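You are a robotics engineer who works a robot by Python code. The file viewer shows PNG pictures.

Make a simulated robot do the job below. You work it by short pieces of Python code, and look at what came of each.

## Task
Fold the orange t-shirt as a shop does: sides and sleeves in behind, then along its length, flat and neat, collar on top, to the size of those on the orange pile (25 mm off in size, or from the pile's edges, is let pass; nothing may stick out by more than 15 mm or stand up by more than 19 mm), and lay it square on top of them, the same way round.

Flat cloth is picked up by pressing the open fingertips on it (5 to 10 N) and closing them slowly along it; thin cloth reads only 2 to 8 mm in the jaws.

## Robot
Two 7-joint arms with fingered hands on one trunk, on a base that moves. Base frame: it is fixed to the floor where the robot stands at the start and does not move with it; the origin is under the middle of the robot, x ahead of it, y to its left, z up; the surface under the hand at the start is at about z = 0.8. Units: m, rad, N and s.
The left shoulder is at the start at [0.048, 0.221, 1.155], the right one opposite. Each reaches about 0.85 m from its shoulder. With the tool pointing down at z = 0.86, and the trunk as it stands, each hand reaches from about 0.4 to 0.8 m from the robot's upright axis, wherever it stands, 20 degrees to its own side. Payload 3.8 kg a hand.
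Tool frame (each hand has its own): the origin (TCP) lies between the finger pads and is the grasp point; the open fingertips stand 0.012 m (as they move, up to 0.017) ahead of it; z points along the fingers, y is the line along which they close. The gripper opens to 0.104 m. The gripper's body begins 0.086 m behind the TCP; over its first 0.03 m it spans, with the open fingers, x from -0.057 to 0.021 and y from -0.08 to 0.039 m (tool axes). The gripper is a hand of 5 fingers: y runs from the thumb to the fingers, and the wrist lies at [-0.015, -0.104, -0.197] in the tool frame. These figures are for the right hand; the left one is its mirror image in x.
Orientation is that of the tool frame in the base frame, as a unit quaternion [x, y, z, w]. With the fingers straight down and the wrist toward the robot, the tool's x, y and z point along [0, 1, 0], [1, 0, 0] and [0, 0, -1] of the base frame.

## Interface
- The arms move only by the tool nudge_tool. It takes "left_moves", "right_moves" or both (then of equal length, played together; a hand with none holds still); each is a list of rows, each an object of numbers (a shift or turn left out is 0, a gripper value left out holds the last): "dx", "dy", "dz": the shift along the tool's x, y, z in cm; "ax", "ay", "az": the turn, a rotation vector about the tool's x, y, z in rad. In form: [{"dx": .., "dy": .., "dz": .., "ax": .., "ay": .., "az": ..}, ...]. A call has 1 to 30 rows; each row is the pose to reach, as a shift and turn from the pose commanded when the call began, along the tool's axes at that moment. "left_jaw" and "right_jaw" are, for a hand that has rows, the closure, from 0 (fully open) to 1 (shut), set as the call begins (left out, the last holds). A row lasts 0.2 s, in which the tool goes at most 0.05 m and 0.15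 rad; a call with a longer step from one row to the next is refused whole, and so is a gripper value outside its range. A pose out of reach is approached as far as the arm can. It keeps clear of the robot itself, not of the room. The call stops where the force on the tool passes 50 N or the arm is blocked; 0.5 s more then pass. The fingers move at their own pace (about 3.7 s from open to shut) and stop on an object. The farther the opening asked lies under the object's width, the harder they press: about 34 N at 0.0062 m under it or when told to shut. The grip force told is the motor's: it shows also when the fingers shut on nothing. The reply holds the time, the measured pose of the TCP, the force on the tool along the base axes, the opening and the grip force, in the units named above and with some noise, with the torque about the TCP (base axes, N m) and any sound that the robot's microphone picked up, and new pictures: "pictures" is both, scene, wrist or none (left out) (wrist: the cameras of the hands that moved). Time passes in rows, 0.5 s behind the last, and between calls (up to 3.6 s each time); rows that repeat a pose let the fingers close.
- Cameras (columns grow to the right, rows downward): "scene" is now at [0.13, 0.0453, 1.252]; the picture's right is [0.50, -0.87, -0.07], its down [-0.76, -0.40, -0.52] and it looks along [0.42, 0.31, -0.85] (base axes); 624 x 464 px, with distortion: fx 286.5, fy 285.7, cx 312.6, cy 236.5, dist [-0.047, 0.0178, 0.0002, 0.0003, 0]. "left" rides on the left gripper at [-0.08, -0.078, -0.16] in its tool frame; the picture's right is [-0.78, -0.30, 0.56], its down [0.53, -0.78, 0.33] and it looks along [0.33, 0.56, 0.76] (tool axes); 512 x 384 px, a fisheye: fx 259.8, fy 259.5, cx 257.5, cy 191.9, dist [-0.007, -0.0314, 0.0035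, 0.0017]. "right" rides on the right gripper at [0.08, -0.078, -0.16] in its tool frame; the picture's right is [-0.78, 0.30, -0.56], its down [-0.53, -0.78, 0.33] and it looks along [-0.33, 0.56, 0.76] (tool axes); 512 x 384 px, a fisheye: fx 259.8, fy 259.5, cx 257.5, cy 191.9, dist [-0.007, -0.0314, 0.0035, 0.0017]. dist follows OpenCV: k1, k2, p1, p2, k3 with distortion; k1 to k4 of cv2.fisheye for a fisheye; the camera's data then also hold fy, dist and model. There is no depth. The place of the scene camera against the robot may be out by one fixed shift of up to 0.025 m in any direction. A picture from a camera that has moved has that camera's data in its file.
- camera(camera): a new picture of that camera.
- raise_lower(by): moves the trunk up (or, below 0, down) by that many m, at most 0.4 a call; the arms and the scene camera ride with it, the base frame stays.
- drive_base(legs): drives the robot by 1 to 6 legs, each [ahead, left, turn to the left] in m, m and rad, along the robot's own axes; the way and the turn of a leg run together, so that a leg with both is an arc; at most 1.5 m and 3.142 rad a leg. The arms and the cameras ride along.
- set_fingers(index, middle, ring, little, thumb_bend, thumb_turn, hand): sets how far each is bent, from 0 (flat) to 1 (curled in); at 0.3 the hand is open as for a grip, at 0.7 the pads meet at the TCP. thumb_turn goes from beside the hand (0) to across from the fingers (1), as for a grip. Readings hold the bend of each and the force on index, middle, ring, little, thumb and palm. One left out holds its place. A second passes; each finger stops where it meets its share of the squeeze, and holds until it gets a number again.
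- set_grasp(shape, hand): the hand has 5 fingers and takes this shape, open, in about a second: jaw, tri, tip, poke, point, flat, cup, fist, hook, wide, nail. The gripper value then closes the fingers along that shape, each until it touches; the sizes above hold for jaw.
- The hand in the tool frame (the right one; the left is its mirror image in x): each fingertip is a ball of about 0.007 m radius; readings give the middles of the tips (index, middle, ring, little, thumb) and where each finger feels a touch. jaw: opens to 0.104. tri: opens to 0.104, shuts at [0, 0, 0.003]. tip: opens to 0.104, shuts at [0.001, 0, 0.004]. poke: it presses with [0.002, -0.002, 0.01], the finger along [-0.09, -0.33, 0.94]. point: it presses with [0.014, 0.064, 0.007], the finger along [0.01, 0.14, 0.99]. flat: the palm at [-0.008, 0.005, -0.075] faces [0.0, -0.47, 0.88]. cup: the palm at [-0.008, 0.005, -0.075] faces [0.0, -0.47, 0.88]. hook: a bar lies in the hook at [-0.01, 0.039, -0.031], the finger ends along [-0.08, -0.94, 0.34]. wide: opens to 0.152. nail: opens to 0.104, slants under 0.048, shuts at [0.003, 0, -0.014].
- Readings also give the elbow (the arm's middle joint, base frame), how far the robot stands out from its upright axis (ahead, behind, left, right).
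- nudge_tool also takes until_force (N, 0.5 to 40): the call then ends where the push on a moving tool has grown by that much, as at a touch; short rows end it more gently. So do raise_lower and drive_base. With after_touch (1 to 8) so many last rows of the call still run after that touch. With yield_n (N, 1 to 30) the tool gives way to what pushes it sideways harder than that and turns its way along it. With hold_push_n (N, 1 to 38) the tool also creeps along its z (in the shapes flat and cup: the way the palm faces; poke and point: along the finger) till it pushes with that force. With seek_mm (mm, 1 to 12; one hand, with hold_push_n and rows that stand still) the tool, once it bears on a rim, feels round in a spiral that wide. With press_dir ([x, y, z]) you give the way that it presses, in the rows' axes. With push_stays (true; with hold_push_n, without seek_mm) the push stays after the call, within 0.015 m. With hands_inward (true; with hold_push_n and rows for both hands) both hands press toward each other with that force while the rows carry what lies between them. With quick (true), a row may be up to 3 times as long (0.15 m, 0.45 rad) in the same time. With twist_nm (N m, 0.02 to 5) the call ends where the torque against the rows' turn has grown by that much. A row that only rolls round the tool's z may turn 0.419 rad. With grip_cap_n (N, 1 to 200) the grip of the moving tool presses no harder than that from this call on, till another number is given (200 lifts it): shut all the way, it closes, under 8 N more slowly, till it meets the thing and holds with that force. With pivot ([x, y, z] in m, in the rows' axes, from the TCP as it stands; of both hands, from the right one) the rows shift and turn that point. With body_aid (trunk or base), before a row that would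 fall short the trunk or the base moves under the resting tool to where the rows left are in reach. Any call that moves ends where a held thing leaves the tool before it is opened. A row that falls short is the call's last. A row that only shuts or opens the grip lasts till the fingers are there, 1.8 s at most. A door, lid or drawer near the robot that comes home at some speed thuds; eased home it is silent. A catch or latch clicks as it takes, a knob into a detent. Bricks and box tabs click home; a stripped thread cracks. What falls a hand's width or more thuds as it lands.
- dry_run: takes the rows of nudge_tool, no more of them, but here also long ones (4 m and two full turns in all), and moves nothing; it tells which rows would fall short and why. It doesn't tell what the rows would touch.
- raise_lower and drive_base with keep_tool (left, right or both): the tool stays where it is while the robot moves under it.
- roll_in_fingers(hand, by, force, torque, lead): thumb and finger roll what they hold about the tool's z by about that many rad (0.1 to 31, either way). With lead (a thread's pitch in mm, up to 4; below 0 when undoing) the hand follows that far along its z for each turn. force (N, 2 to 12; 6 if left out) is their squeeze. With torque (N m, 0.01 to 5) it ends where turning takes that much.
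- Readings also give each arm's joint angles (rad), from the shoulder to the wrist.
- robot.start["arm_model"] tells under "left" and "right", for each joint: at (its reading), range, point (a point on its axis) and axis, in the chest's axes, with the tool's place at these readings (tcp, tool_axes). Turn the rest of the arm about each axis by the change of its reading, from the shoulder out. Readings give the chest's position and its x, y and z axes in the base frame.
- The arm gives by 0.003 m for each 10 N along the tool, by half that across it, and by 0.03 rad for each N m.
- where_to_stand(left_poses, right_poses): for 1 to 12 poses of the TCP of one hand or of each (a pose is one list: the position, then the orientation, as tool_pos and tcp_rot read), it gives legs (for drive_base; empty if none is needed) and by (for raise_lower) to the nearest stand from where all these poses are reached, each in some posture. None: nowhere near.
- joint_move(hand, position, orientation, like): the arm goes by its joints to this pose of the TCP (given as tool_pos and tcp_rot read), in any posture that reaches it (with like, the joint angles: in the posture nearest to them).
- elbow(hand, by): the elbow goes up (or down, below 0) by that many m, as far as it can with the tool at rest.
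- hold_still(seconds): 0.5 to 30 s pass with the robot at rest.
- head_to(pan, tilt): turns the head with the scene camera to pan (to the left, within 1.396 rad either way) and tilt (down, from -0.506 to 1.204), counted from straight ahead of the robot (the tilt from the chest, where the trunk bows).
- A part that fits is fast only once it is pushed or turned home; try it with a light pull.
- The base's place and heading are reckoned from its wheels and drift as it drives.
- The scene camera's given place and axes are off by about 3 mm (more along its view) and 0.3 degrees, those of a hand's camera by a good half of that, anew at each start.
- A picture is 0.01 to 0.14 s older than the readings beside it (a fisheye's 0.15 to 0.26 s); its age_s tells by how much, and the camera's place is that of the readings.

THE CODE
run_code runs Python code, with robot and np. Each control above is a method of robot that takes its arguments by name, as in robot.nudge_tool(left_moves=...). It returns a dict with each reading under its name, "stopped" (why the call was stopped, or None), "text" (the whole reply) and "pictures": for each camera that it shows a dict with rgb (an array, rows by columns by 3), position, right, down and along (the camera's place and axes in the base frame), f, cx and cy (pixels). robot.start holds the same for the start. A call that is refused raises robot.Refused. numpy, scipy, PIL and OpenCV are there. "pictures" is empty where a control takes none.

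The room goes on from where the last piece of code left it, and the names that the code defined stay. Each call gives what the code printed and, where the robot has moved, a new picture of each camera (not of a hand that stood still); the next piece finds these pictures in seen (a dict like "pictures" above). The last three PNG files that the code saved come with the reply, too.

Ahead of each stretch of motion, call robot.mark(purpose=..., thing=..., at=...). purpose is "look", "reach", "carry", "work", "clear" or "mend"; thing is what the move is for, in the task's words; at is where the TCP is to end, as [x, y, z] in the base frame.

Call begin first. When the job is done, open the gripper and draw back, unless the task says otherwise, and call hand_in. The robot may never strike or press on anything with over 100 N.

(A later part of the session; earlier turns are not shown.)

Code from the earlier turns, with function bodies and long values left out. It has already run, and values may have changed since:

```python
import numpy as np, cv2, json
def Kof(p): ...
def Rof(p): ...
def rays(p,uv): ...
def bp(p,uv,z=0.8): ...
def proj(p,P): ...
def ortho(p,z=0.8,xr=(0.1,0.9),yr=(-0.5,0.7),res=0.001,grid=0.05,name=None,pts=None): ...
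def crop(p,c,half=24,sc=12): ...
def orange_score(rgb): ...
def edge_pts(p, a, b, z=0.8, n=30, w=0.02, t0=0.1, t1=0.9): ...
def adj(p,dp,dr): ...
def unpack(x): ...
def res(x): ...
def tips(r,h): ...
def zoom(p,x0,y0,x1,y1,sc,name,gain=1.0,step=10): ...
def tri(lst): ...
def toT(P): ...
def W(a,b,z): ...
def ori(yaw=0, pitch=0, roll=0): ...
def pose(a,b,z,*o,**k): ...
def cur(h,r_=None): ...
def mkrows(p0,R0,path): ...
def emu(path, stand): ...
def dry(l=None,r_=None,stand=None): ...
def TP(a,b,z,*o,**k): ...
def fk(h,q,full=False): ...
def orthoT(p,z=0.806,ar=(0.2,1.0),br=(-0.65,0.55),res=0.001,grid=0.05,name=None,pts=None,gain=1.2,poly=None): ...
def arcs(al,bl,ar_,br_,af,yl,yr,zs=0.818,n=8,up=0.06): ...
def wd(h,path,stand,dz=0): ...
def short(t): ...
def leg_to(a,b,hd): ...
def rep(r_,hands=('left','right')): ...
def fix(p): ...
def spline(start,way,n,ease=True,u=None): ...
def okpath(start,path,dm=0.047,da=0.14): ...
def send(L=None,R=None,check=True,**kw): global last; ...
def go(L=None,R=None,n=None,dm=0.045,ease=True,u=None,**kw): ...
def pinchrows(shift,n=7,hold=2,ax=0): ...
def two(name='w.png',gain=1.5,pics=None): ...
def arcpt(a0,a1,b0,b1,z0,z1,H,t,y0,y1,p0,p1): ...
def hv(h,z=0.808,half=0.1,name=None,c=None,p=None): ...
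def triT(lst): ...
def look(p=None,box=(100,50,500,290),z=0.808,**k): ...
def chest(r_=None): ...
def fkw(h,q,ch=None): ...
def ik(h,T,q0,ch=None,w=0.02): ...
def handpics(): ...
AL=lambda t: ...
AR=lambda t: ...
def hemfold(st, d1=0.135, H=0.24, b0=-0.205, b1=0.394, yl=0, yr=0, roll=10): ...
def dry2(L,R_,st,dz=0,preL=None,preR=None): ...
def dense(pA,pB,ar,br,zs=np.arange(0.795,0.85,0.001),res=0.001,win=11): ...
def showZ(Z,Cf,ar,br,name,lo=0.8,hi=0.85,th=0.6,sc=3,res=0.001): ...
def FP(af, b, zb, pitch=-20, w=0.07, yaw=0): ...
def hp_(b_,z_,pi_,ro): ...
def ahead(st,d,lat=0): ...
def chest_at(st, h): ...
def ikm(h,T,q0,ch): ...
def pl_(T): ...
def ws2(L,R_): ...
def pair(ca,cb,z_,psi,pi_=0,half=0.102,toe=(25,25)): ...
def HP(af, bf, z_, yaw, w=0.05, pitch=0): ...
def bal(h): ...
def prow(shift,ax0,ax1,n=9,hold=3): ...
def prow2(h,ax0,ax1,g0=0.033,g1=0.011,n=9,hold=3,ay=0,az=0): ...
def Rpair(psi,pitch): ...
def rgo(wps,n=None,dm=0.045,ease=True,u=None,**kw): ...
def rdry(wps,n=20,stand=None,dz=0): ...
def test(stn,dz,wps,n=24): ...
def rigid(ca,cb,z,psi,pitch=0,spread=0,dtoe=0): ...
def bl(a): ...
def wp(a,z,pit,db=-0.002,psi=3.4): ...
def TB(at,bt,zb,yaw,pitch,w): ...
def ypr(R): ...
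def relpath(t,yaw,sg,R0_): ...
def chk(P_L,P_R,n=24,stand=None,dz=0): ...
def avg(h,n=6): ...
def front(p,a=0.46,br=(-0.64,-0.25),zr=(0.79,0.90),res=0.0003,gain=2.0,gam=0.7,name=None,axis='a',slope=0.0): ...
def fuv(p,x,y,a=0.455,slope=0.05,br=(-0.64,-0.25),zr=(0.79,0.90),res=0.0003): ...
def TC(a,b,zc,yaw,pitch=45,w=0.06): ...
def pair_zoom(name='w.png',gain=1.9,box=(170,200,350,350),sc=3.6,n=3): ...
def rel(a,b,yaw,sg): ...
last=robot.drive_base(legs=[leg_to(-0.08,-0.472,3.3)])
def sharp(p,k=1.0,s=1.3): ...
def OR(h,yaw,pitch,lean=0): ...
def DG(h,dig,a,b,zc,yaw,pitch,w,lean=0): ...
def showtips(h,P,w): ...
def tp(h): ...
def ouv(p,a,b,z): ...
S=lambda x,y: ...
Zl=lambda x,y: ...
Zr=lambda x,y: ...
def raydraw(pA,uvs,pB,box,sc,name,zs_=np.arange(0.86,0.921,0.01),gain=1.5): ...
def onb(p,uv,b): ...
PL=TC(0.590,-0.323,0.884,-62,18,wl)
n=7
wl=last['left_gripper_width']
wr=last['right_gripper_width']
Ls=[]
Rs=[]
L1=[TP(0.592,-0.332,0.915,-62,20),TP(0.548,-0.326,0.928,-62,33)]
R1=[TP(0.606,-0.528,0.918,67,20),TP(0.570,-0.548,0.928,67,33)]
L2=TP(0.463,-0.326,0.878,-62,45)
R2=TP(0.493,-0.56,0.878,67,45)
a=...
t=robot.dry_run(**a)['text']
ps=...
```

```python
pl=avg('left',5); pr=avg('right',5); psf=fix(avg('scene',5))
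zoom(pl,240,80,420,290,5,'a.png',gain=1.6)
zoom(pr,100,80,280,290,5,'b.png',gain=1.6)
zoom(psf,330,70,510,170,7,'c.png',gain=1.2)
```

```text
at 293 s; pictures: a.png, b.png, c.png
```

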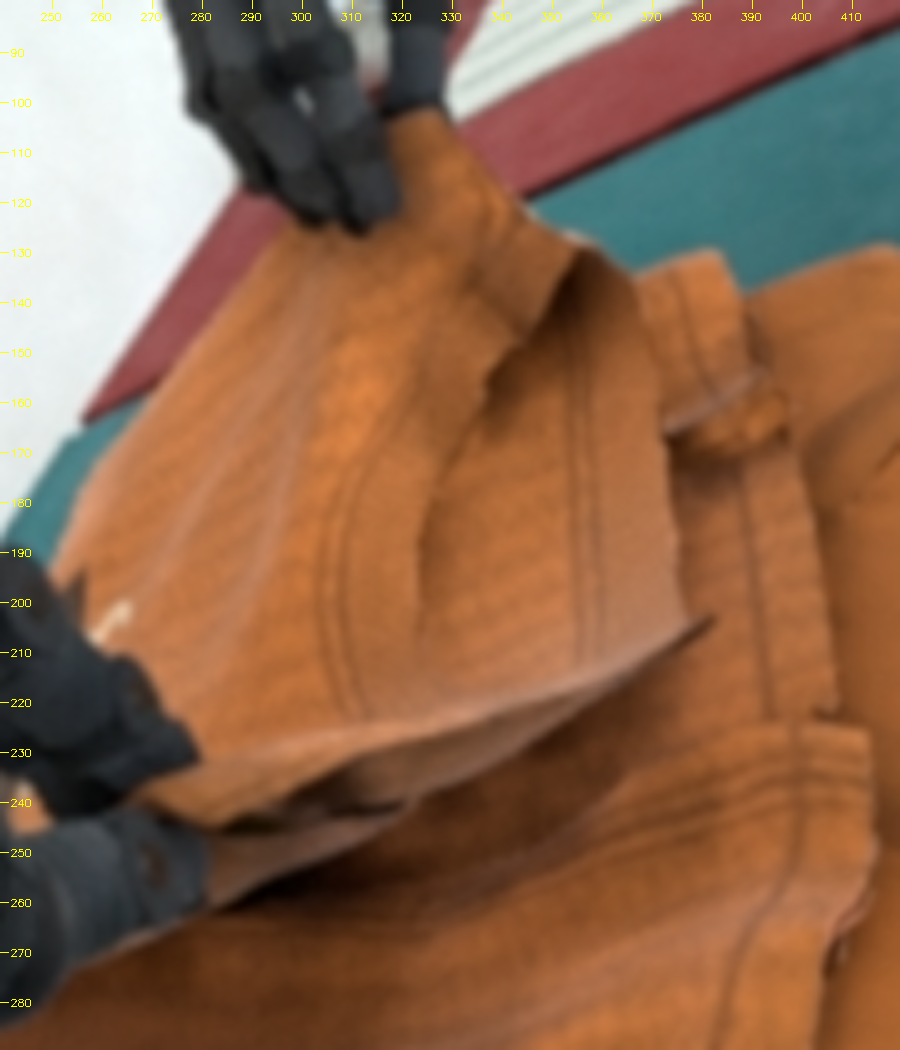

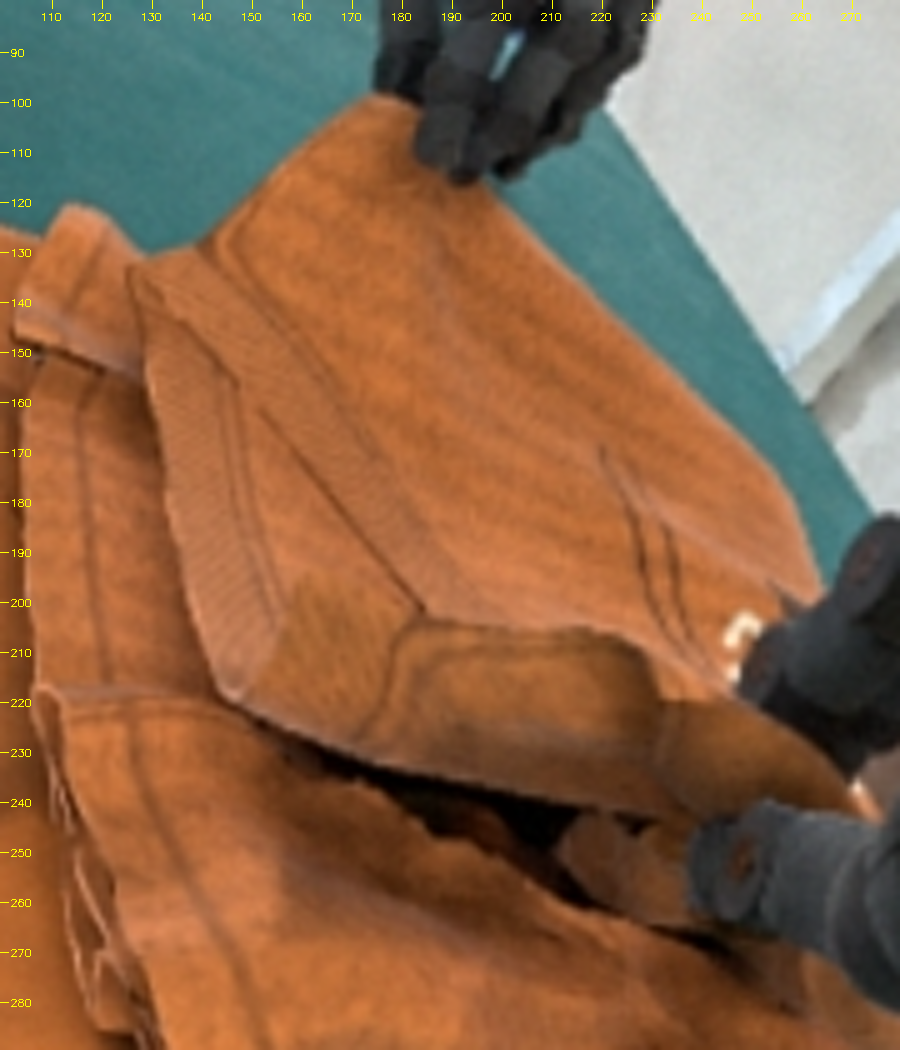

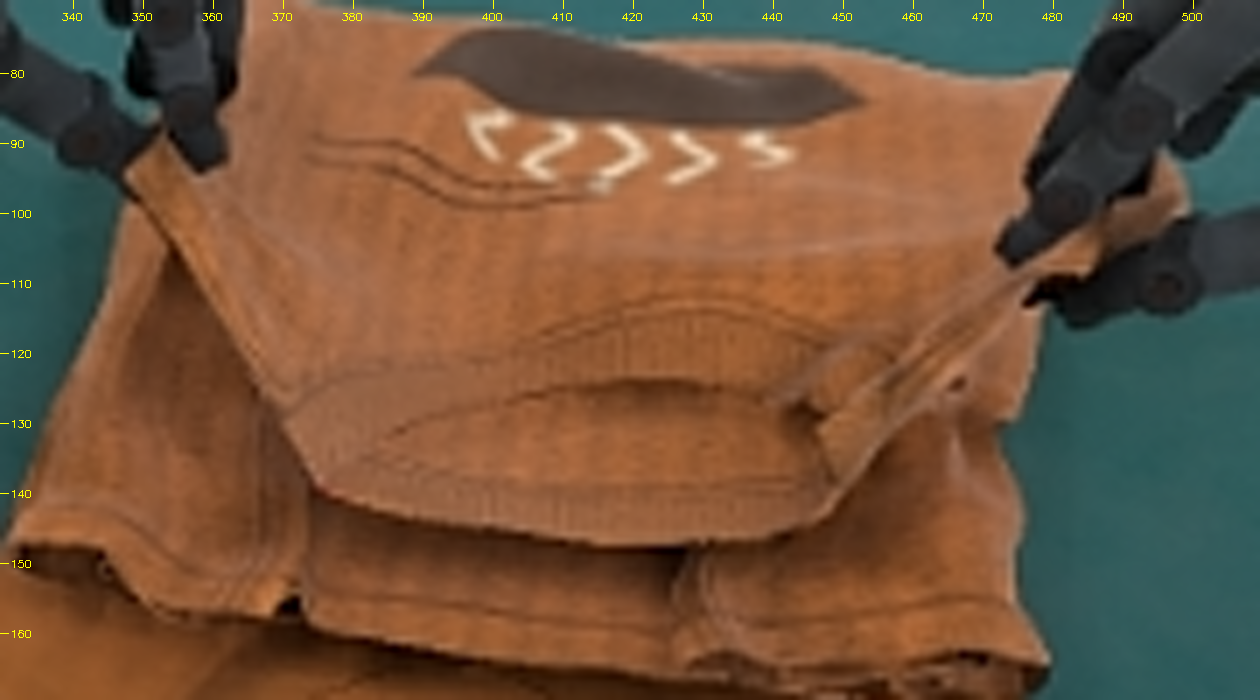

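```python
pts={
'Lcorner':[(pl,(281,244.5)),(pr,(174.5,99)),(psf,(347.5,95))],
'Ltip':[(pl,(382,203.5)),(pr,(125.5,133)),(psf,(375,137))],
'Rtip':[(pl,(366,136)),(pr,(143.5,217)),(psf,(448.5,141))],
'Rcorner':[(pl,(327,101.5)),(psf,(485,108.5))],
'Rkink':[(pr,(185,202)),(psf,(446,128))],
}
for k,v in pts.items(): print(k,triT(v))
zs=np.arange(0.835,0.94,0.001)
ar=(0.46,0.80); br=(-0.62,-0.26)
Z,Cf=dense(pl,pr,ar,br,zs=zs,win=11); showZ(Z,Cf,ar,br,'a.png',lo=0.84,hi=0.93,th=0.55)
orthoT(psf,z=0.86,ar=(0.38,0.86),br=(-0.64,-0.24),res=0.0005,grid=0.02,name='c.png',gain=1.2)
```

```text
Lcorner (array([ 0.5283, -0.3193,  0.9287]), [0.0009, 0.002, 0.0011])
Ltip (array([ 0.4812, -0.3861,  0.8868]), [0.002, 0.0011, 0.0009])
Rtip (array([ 0.5064, -0.509 ,  0.8897]), [0.0016, 0.003, 0.0015])
Rcorner (array([ 0.5419, -0.546 ,  0.9406]), [0.0011, 0.0011])
Rkink (array([ 0.532 , -0.4984,  0.9028]), [0.0045, 0.0045])
at 293 s; pictures: a.png, c.png
```

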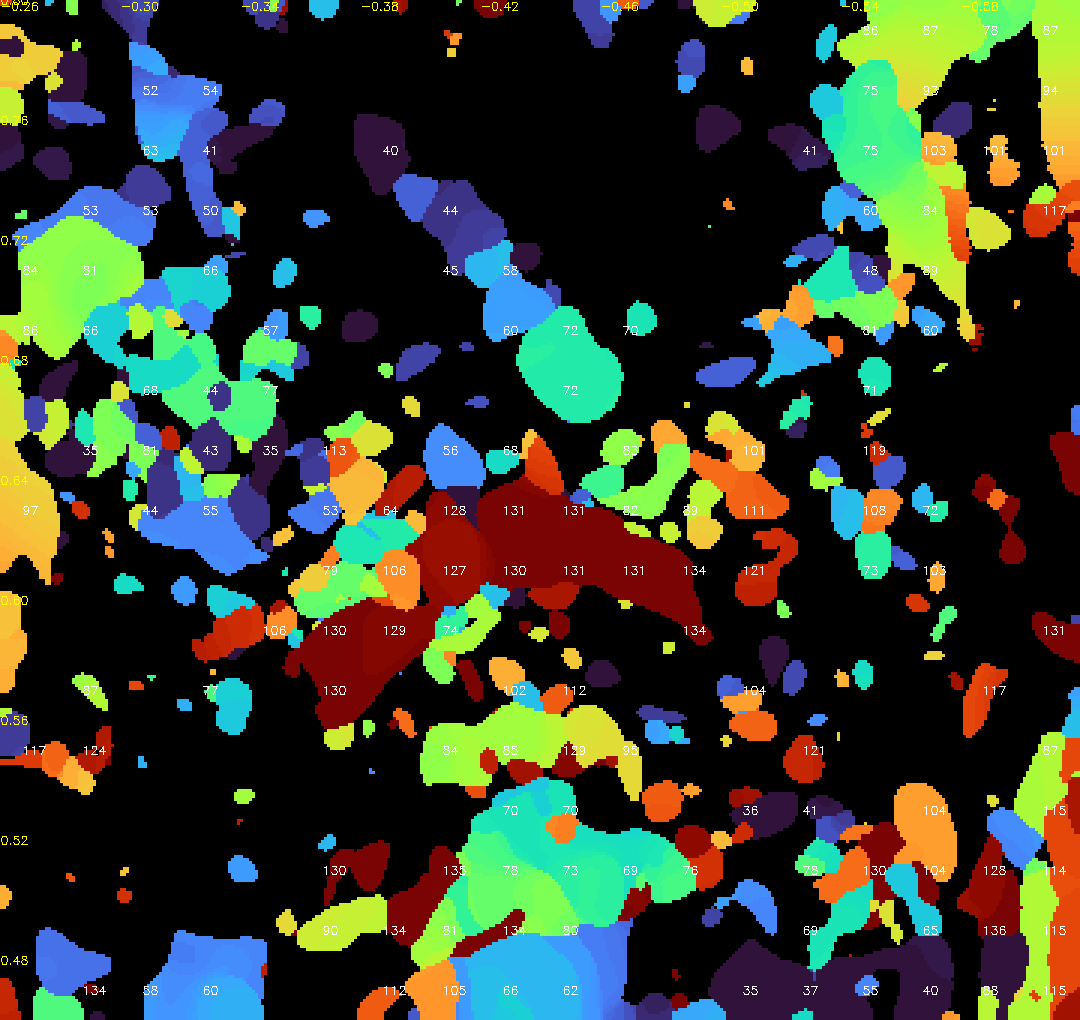

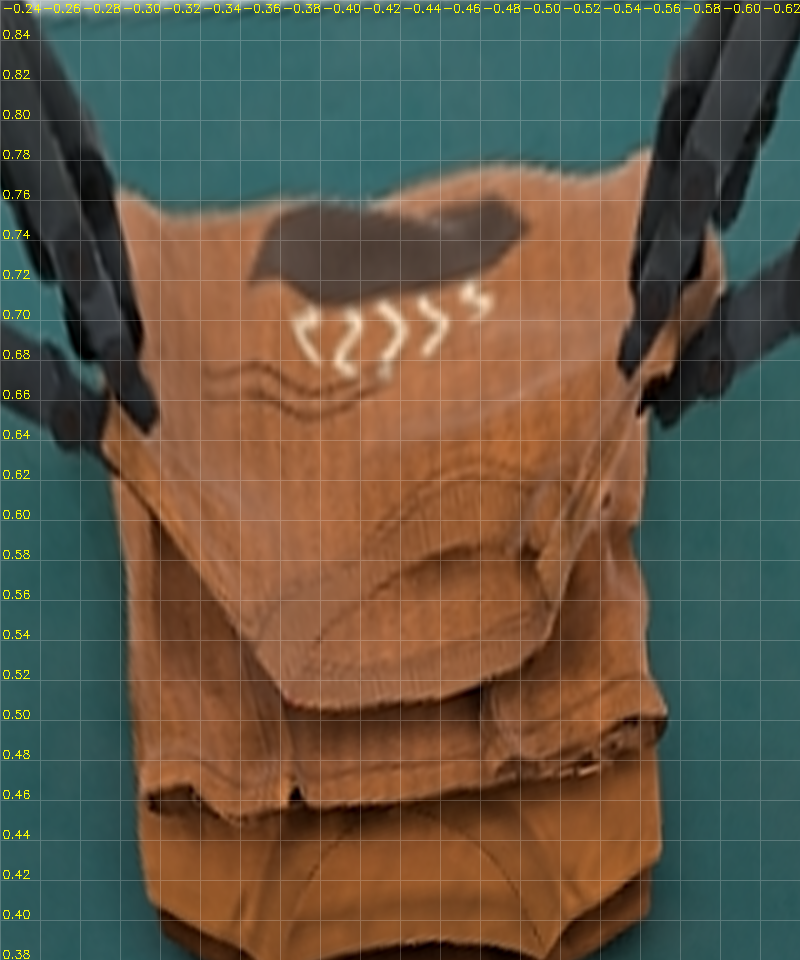

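```python
L1=[TP(0.510,-0.317,0.925,-62,38),TP(0.463,-0.315,0.903,-62,45)]
R1=[TP(0.537,-0.558,0.925,67,38),TP(0.494,-0.563,0.903,67,45)]
go(L1,R1,n=11)
tp('left');tp('right')
print(last['left_fingertips'],last['right_fingertips'])
pair_zoom(name='w.png',box=(130,160,330,350),gain=1.6,sc=3.2,n=4)
psf=fix(avg('scene',5)); zoom(psf,300,50,540,230,5,'s.png',gain=1.2)
orthoT(psf,z=0.86,ar=(0.36,0.84),br=(-0.64,-0.24),res=0.0005,grid=0.02,name='c.png',gain=1.2)
```

```text
t 295.9 stopped None base [-0.078 -0.471] 3.5 chest [0.0656, -0.4725, 1.1498]
left T [ 0.463  -0.3143  0.9033] F [0.9, 0.3, -1.0] w 0.0 gf 24.1 ff [0.0, 0.0, 0.0, 0.0, 0.1, 0.1] q [0.703, 0.956, -0.742, 1.641, 2.445, -0.684, -1.459]
right T [ 0.4933 -0.5628  0.9025] F [0.2, -0.2, -0.3] w 0.0 gf 24.0 ff [0.0, 0.0, 0.0, 0.0, 0.1, 0.0] q [0.527, 0.716, -0.391, 1.606, -1.101, 0.831, 1.894]
["left joints allow a turn about the tool's z of: [2.269, -0.698]", "right joints allow a turn about the tool's z of: [0.524, -6.283]", 'stops so far: 1']
left index [ 0.459  -0.3234  0.9029] mid [ 0.4712 -0.3171  0.9018] thumb [ 0.4597 -0.3108  0.8939]
right index [ 0.4894 -0.5522  0.9042] mid [ 0.5054 -0.559   0.9024] thumb [ 0.4913 -0.5672  0.8913]
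[[-0.0079, 0.0041, 0.0046], [0.0059, 0.0035, 0.0055], [0.0279, -0.0009, 0.0009], [0.0414, 0.0017, -0.0123], [-0.0013, -0.0099, 0.0034]] [[0.0078, 0.007, 0.0046], [-0.0096, 0.0058, 0.0059], [-0.0282, 0.0036, 0.0015], [-0.0421, 0.0011, -0.0122], [0.0001, -0.0114, 0.0045]]
at 297 s; pictures: scene, right, left, w.png, s.png, c.png
```

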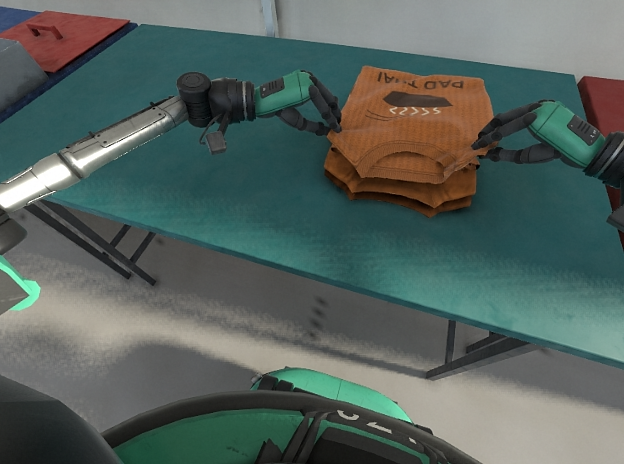

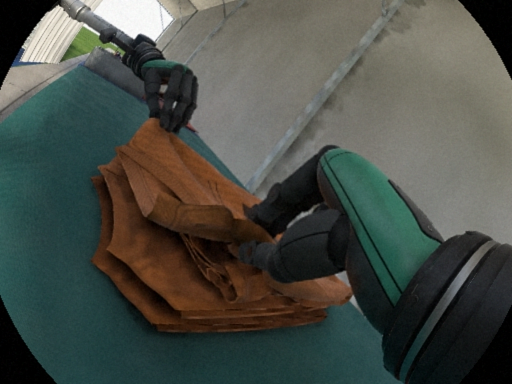

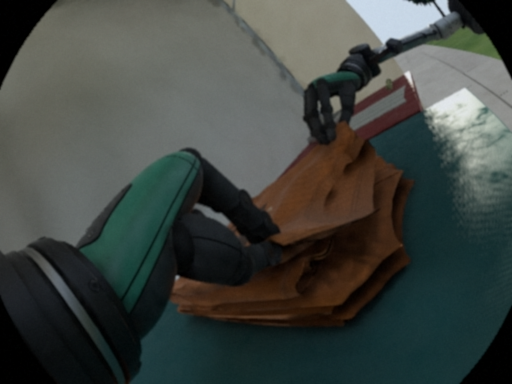

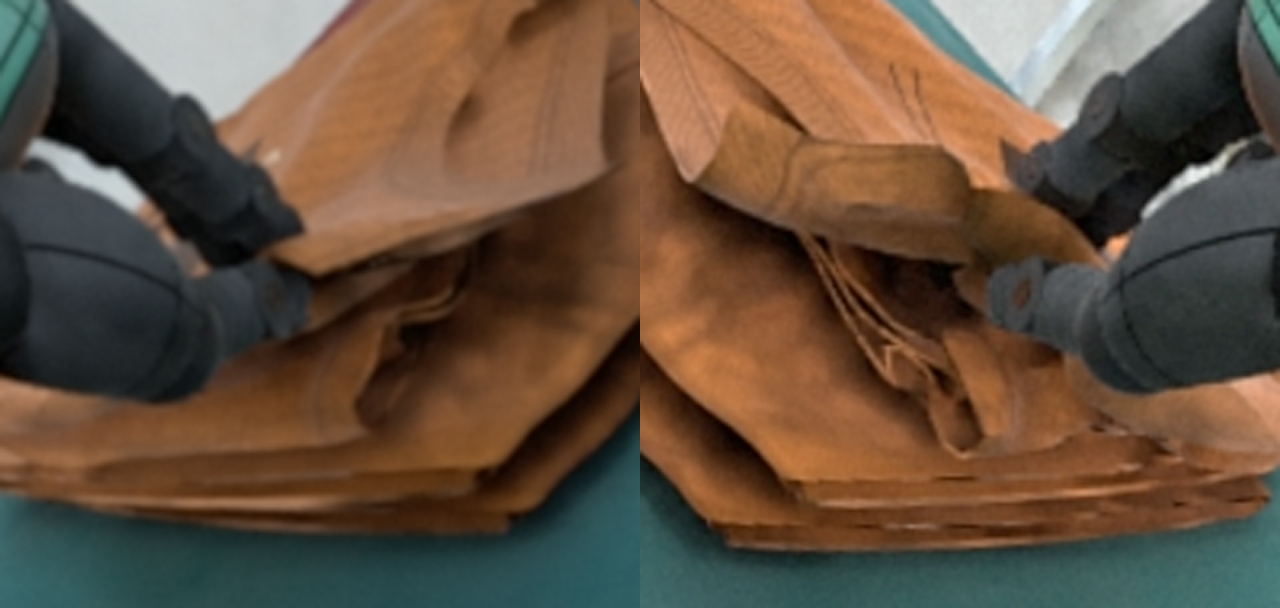

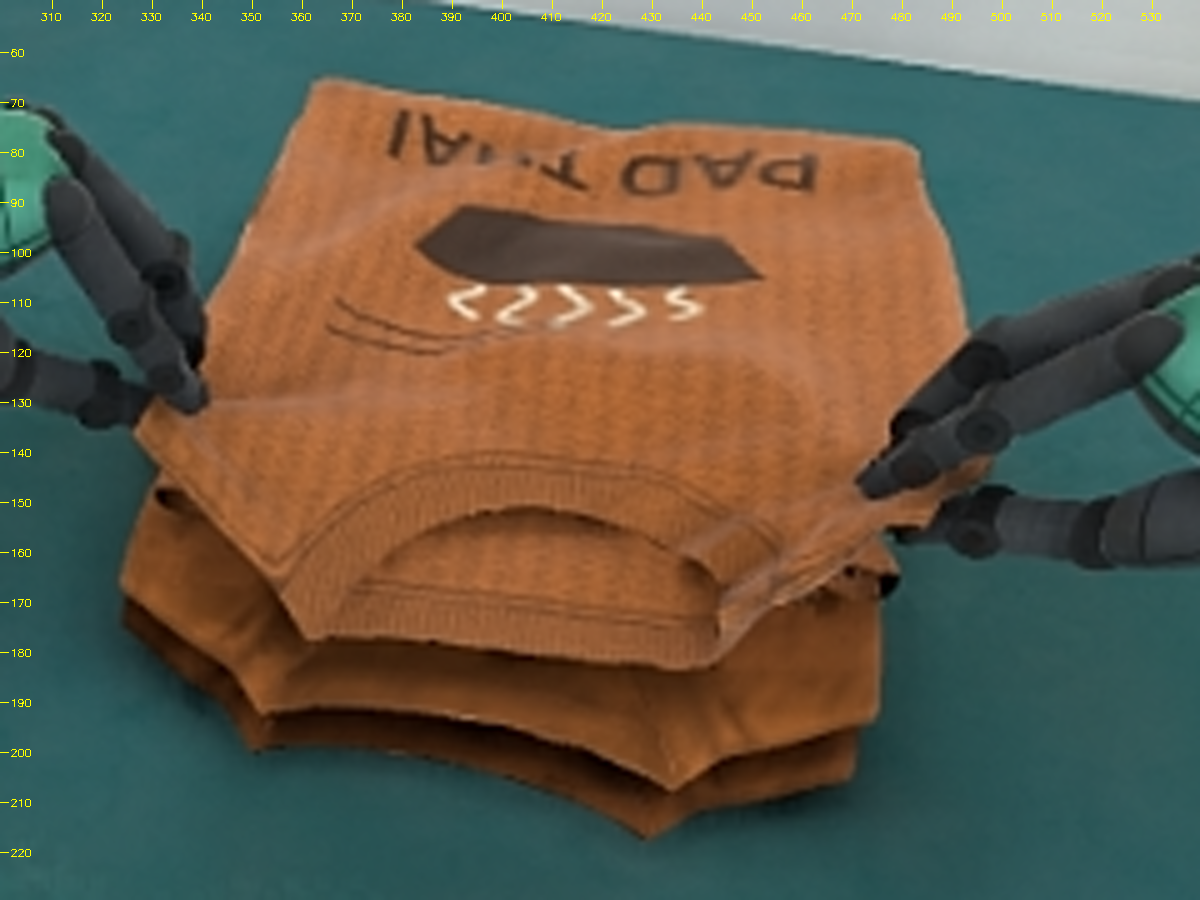

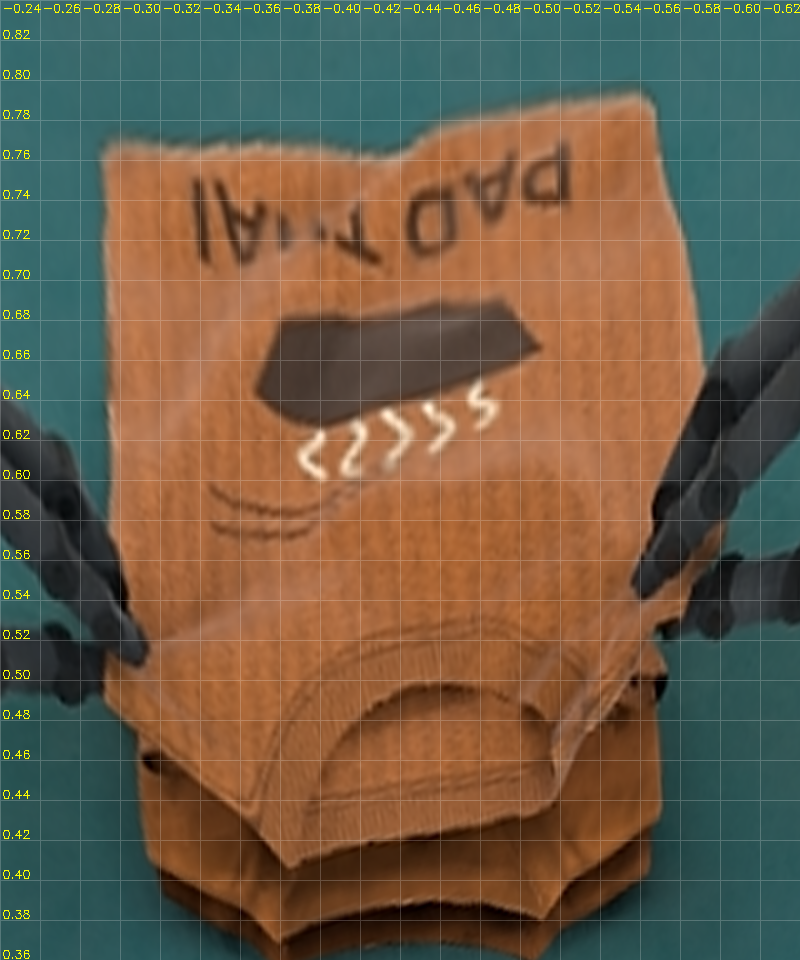

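```python
pl=avg('left',6); pr=avg('right',6)
zoom(pl,160,110,420,330,4.5,'a.png',gain=1.9)
zoom(pr,85,110,360,340,4.5,'b.png',gain=1.7)
```

```text
at 300 s; pictures: a.png, b.png
```

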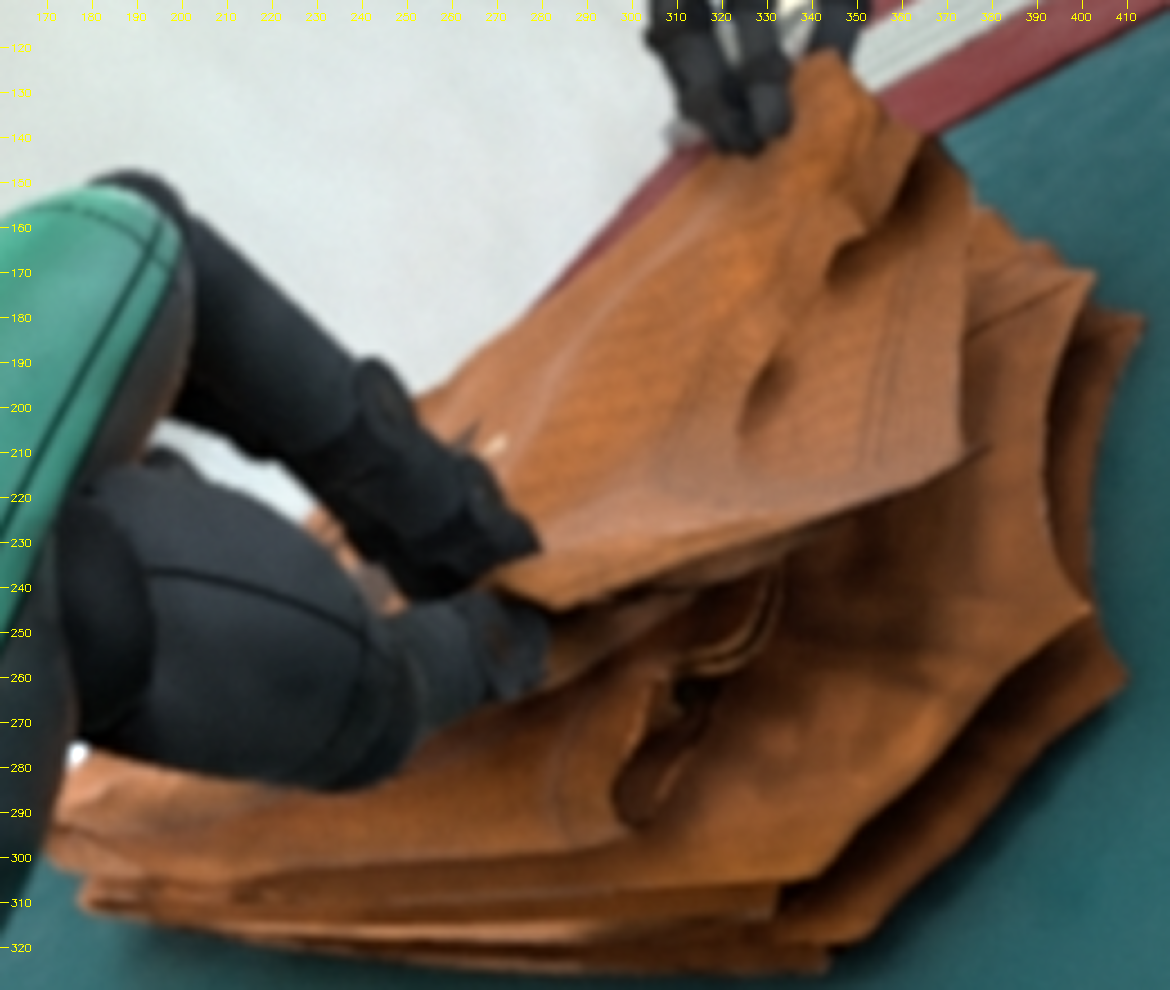

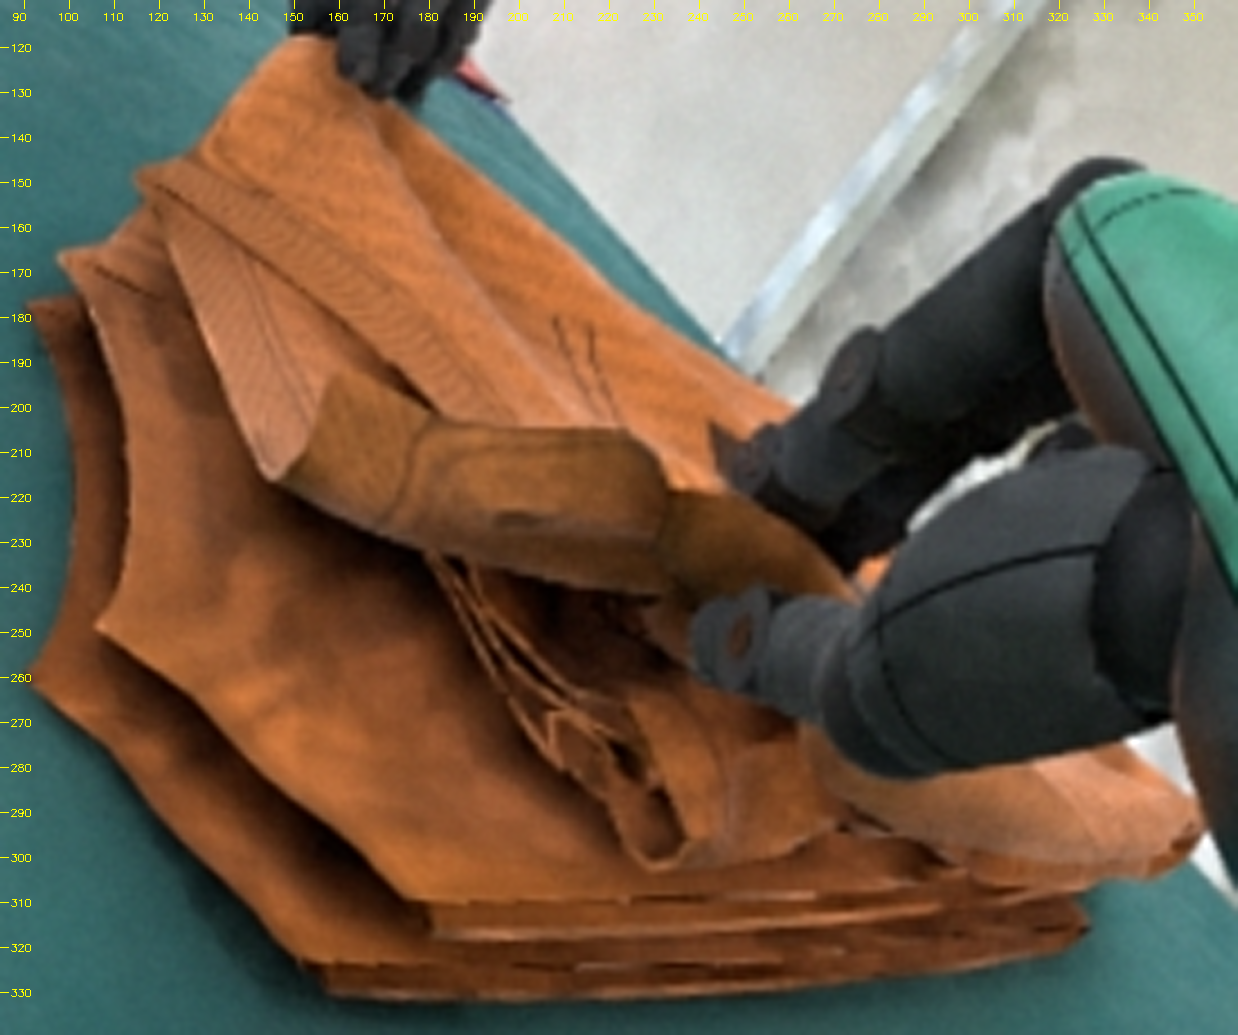

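```python
pts={
'Lcorner':[(pl,(283,244.5)),(pr,(149,118)),(psf,(326.5,135.5))],
'Ltip':[(pl,(379,208.5)),(pr,(114.5,149)),(psf,(361,177))],
'Rtip':[(pl,(375,152)),(pr,(145,216)),(psf,(442.5,182))],
'Rcorner':[(pl,(345,121)),(psf,(484.5,154.5))],
'Rridge':[(pl,(364,139)),(pr,(158,192)),(psf,(443.5,171.5))],
'pileLtip':[(pl,(401.5,244.5)),(pr,(97.5,166.5)),(psf,(352.5,192))],
'pileRtip':[(pl,(402.5,170)),(pr,(106,249)),(psf,(434.5,207.5))],
'pileLc':[(pl,(340,304)),(psf,(323.5,165.5))],
'pileRc':[(pr,(177,308.5)),(psf,(475,193))],
'farL':[(pl,(170.5,295)),(psf,(362.5,66))],
'farR':[(pr,(351,293)),(psf,(483,79))],
'hemL':[(pl,(299,292)),(psf,(330.5,148.5))],
'hemR':[(pr,(231,302)),(psf,(479,166))],
}
for k,v in pts.items(): print(k,triT(v))
```

```text
Lcorner (array([ 0.4432, -0.3087,  0.9001]), [0.0016, 0.0007, 0.001])
Ltip (array([ 0.4068, -0.3846,  0.86  ]), [0.0017, 0.0014, 0.0007])
Rtip (array([ 0.4319, -0.5152,  0.8663]), [0.0006, 0.001, 0.0013])
Rcorner (array([ 0.4628, -0.5601,  0.9141]), [0.0, 0.0])
Rridge (array([ 0.433 , -0.5099,  0.8884]), [0.0008, 0.0016, 0.0008])
pileLtip (array([ 0.3992, -0.3737,  0.8249]), [0.0024, 0.002, 0.0004])
pileRtip (array([ 0.4122, -0.519 ,  0.8251]), [0.0006, 0.0008, 0.0006])
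pileLc (array([ 0.4322, -0.3059,  0.8369]), [0.0023, 0.0023])
pileRc (array([ 0.4579, -0.5788,  0.8367]), [0.0008, 0.0008])
farL (array([ 0.7549, -0.295 ,  0.8594]), [0.0047, 0.0047])
farR (array([ 0.7708, -0.563 ,  0.8692]), [0.0003, 0.0003])
hemL (array([ 0.4659, -0.3088,  0.8512]), [0.0019, 0.0019])
hemR (array([ 0.5073, -0.5757,  0.8505]), [0.0022, 0.0022])
at 300 s; pictures: none, as the robot has not moved
```

```python
L2=TP(0.452,-0.312,0.871,-62,45); R2=TP(0.479,-0.569,0.872,67,45)
robot.mark(purpose='carry',thing='shoulders of the orange t-shirt',at=[float(x) for x in L2[0]])
go([TP(0.456,-0.313,0.890,-62,45),L2],[TP(0.484,-0.567,0.890,67,45),R2],n=6)
tp('left');tp('right')
pair_zoom(name='w.png',box=(130,160,330,350),gain=1.6,sc=3.2,n=4)
psf=fix(avg('scene',5)); zoom(psf,300,50,540,230,5,'s.png',gain=1.2)
orthoT(psf,z=0.86,ar=(0.36,0.84),br=(-0.64,-0.24),res=0.0005,grid=0.02,name='c.png',gain=1.2)
```

```text
t 301.9 stopped None base [-0.078 -0.471] 3.5 chest [0.0656, -0.4722, 1.151]
left T [ 0.4523 -0.3125  0.8706] F [0.4, 0.3, -0.7] w 0.0 gf 24.0 ff [0.0, 0.0, 0.0, 0.1, 0.0, 0.1] q [0.62, 0.935, -0.723, 1.611, 2.489, -0.695, -1.573]
right T [ 0.4792 -0.5685  0.8723] F [0.8, 0.1, 0.1] w 0.0 gf 23.7 ff [0.1, 0.0, 0.0, 0.0, 0.0, 0.0] q [0.452, 0.705, -0.37, 1.592, -1.068, 0.846, 1.798]
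["left joints allow a turn about the tool's z of: [2.269, -1.047]", "right joints allow a turn about the tool's z of: [0.524, -6.283]", 'stops so far: 1']
left index [ 0.4482 -0.3217  0.8702] mid [ 0.4605 -0.3154  0.8692] thumb [ 0.449  -0.3091  0.8612]
right index [ 0.4751 -0.5579  0.874 ] mid [ 0.4912 -0.5646  0.8722] thumb [ 0.4772 -0.573   0.8611]
at 302 s; pictures: scene, right, left, w.png, s.png, c.png
```

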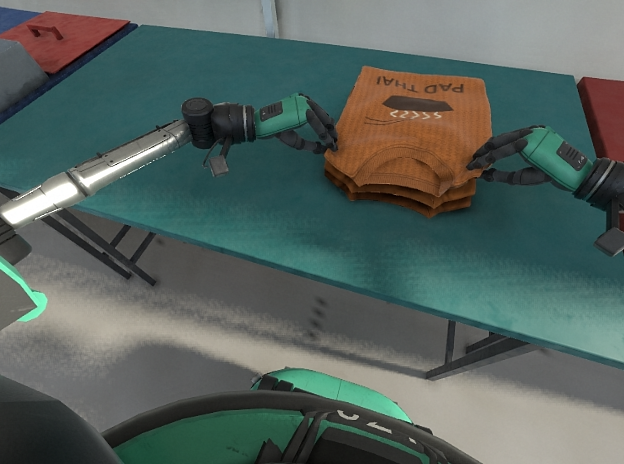

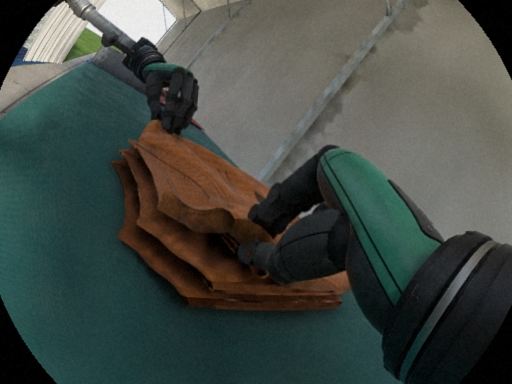

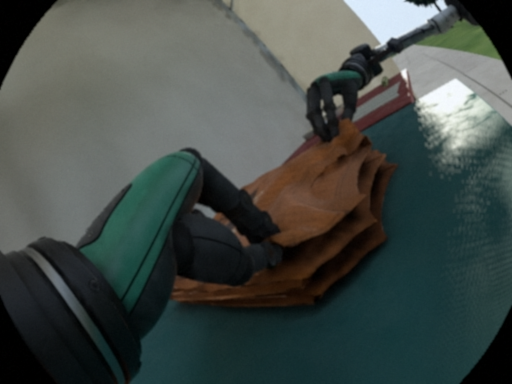

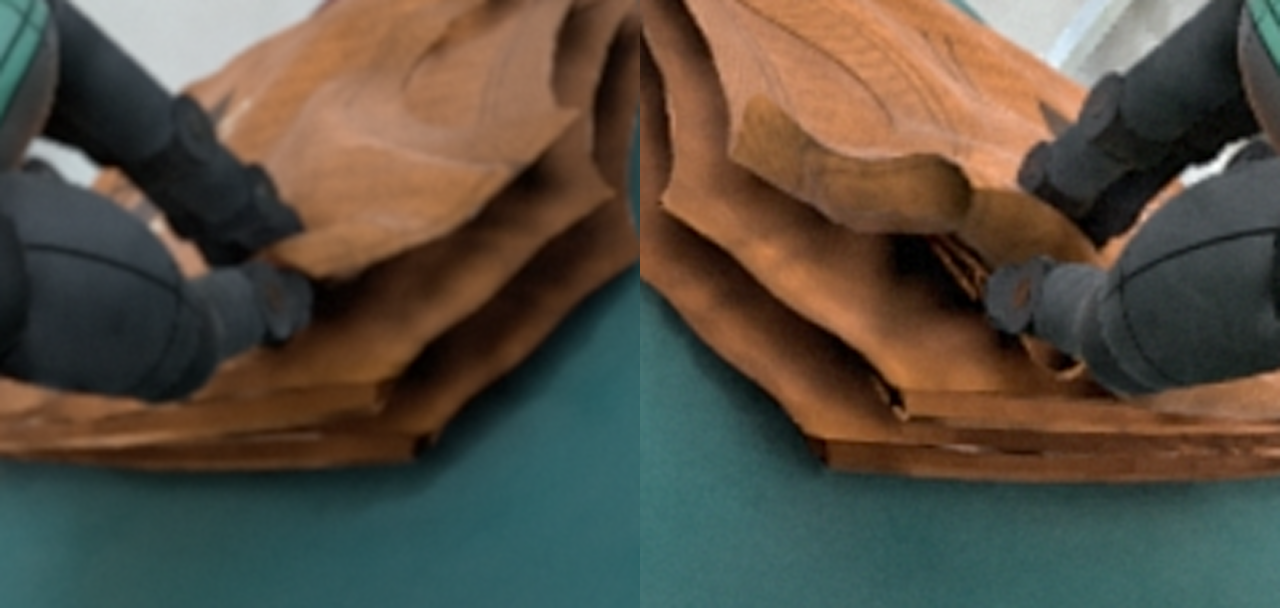

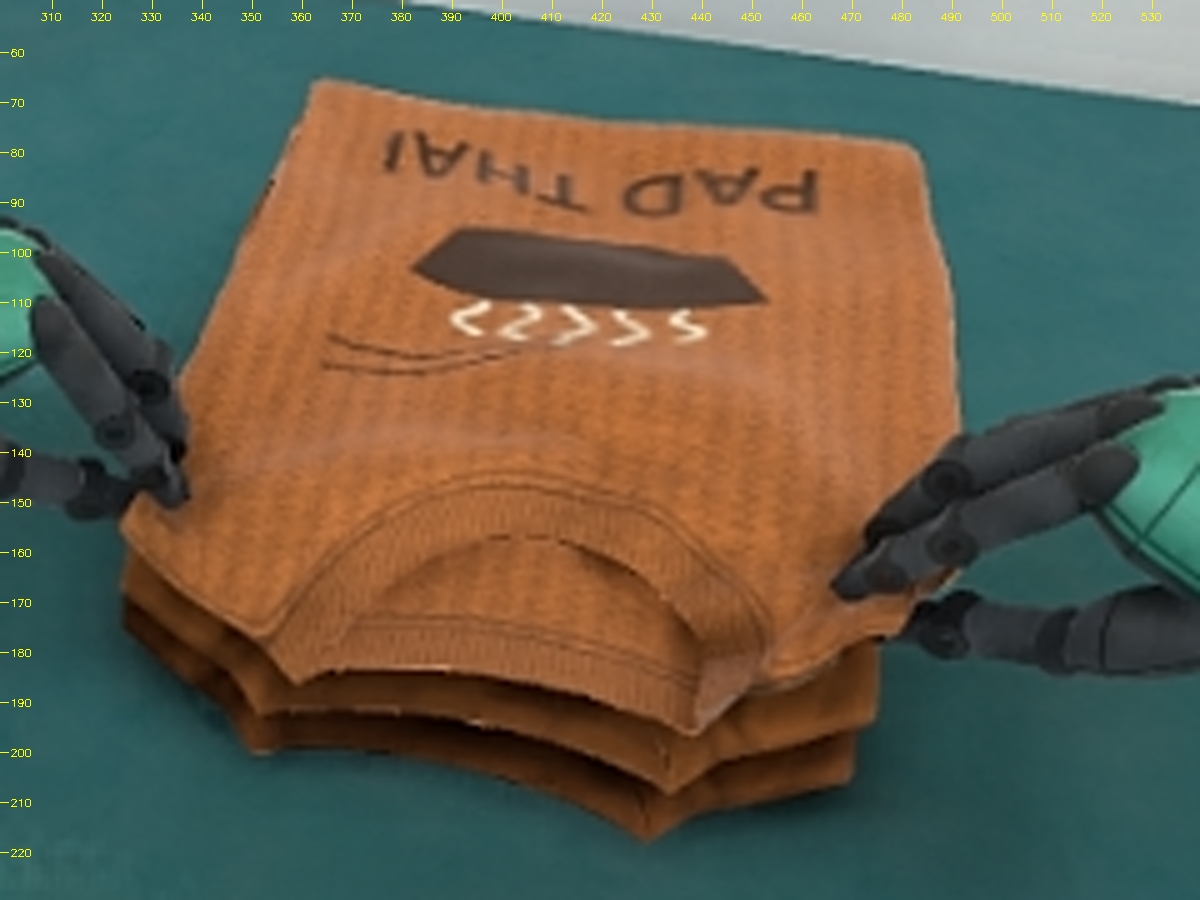

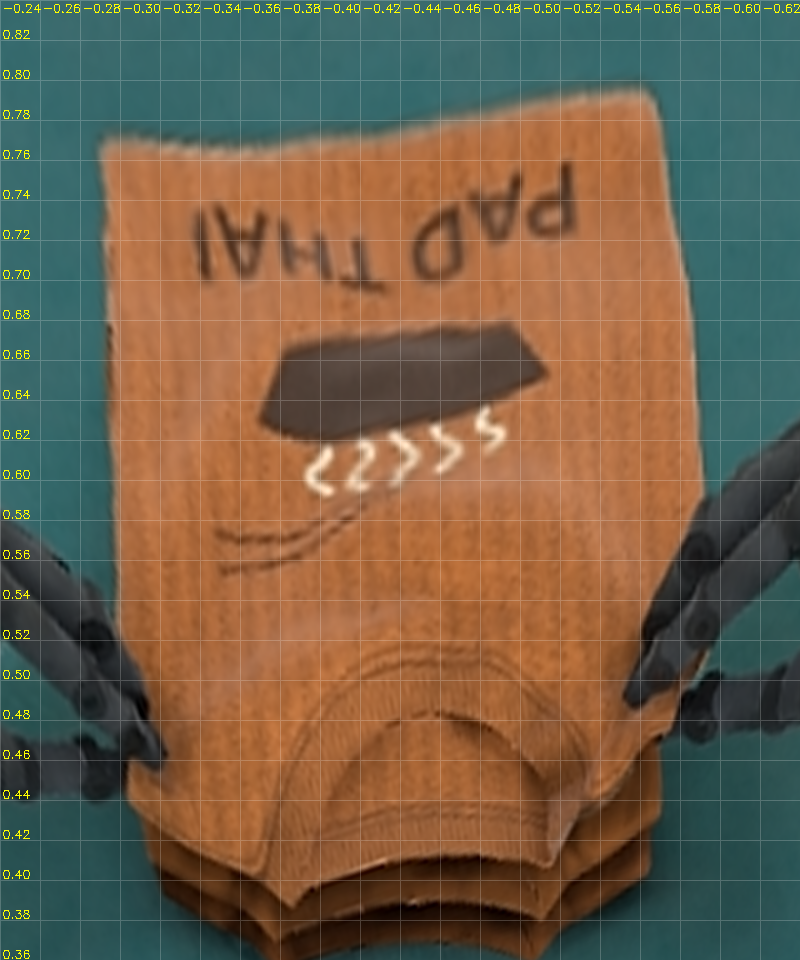

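```python
Ls=[];Rs=[]
for i in range(6):
    w=min(0.034,0.001+0.0056*(i+1.0))
    Ls.append(TC(0.4485,-0.3075,0.8615,-62,45,w)); Rs.append(TC(0.4765,-0.574,0.8615,67,45,w))
for s,dz in [(0.008,0),(0.02,0.0),(0.034,0.003),(0.046,0.014),(0.054,0.032),(0.058,0.05),(0.06,0.06)]:
    Ls.append(TC(0.4485-0.45*s,-0.3075+0.89*s,0.8615+dz,-62,45,0.034)); Rs.append(TC(0.4765-0.4*s,-0.574-0.92*s,0.8615+dz,67,45,0.034))
robot.mark(purpose='clear',thing='shoulders of the orange t-shirt',at=[float(x) for x in Ls[-1][0]])
send(Ls,Rs,left_jaw=0.67,right_jaw=0.67)
tp('left');tp('right')
pl=avg('left',6); pr=avg('right',6)
zoom(pl,160,130,440,350,4.2,'a.png',gain=1.8)
zoom(pr,75,130,355,350,4.2,'b.png',gain=1.7)
psf=fix(avg('scene',5)); zoom(psf,300,50,540,230,5,'s.png',gain=1.2)
```

```text
t 305.5 stopped None base [-0.078 -0.471] 3.5 chest [0.0654, -0.4724, 1.1513]
left T [ 0.428  -0.2675  0.9408] F [0.4, 0.1, -1.1] w 0.034 gf 0.0 ff [0.0, 0.0, 0.0, 0.0, 0.0, 0.0] q [0.501, 1.096, -0.485, 1.761, 2.485, -0.766, -1.419]
right T [ 0.4585 -0.616   0.9412] F [0.4, -0.4, 0.1] w 0.0365 gf 0.2 ff [0.0, 0.1, 0.0, 0.0, 0.0, 0.1] q [0.375, 0.881, -0.218, 1.759, -0.995, 0.873, 1.93]
["left joints allow a turn about the tool's z of: [2.269, -0.698]", "right joints allow a turn about the tool's z of: [0.524, -6.283]", 'stops so far: 1']
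left index [ 0.4319 -0.2875  0.9553] mid [ 0.4468 -0.2798  0.9554] thumb [ 0.4213 -0.2538  0.9211]
right index [ 0.4615 -0.5942  0.9565] mid [ 0.476  -0.6022  0.9557] thumb [ 0.452  -0.63    0.9218]
at 305 s; pictures: scene, right, left, a.png, b.png, s.png
```

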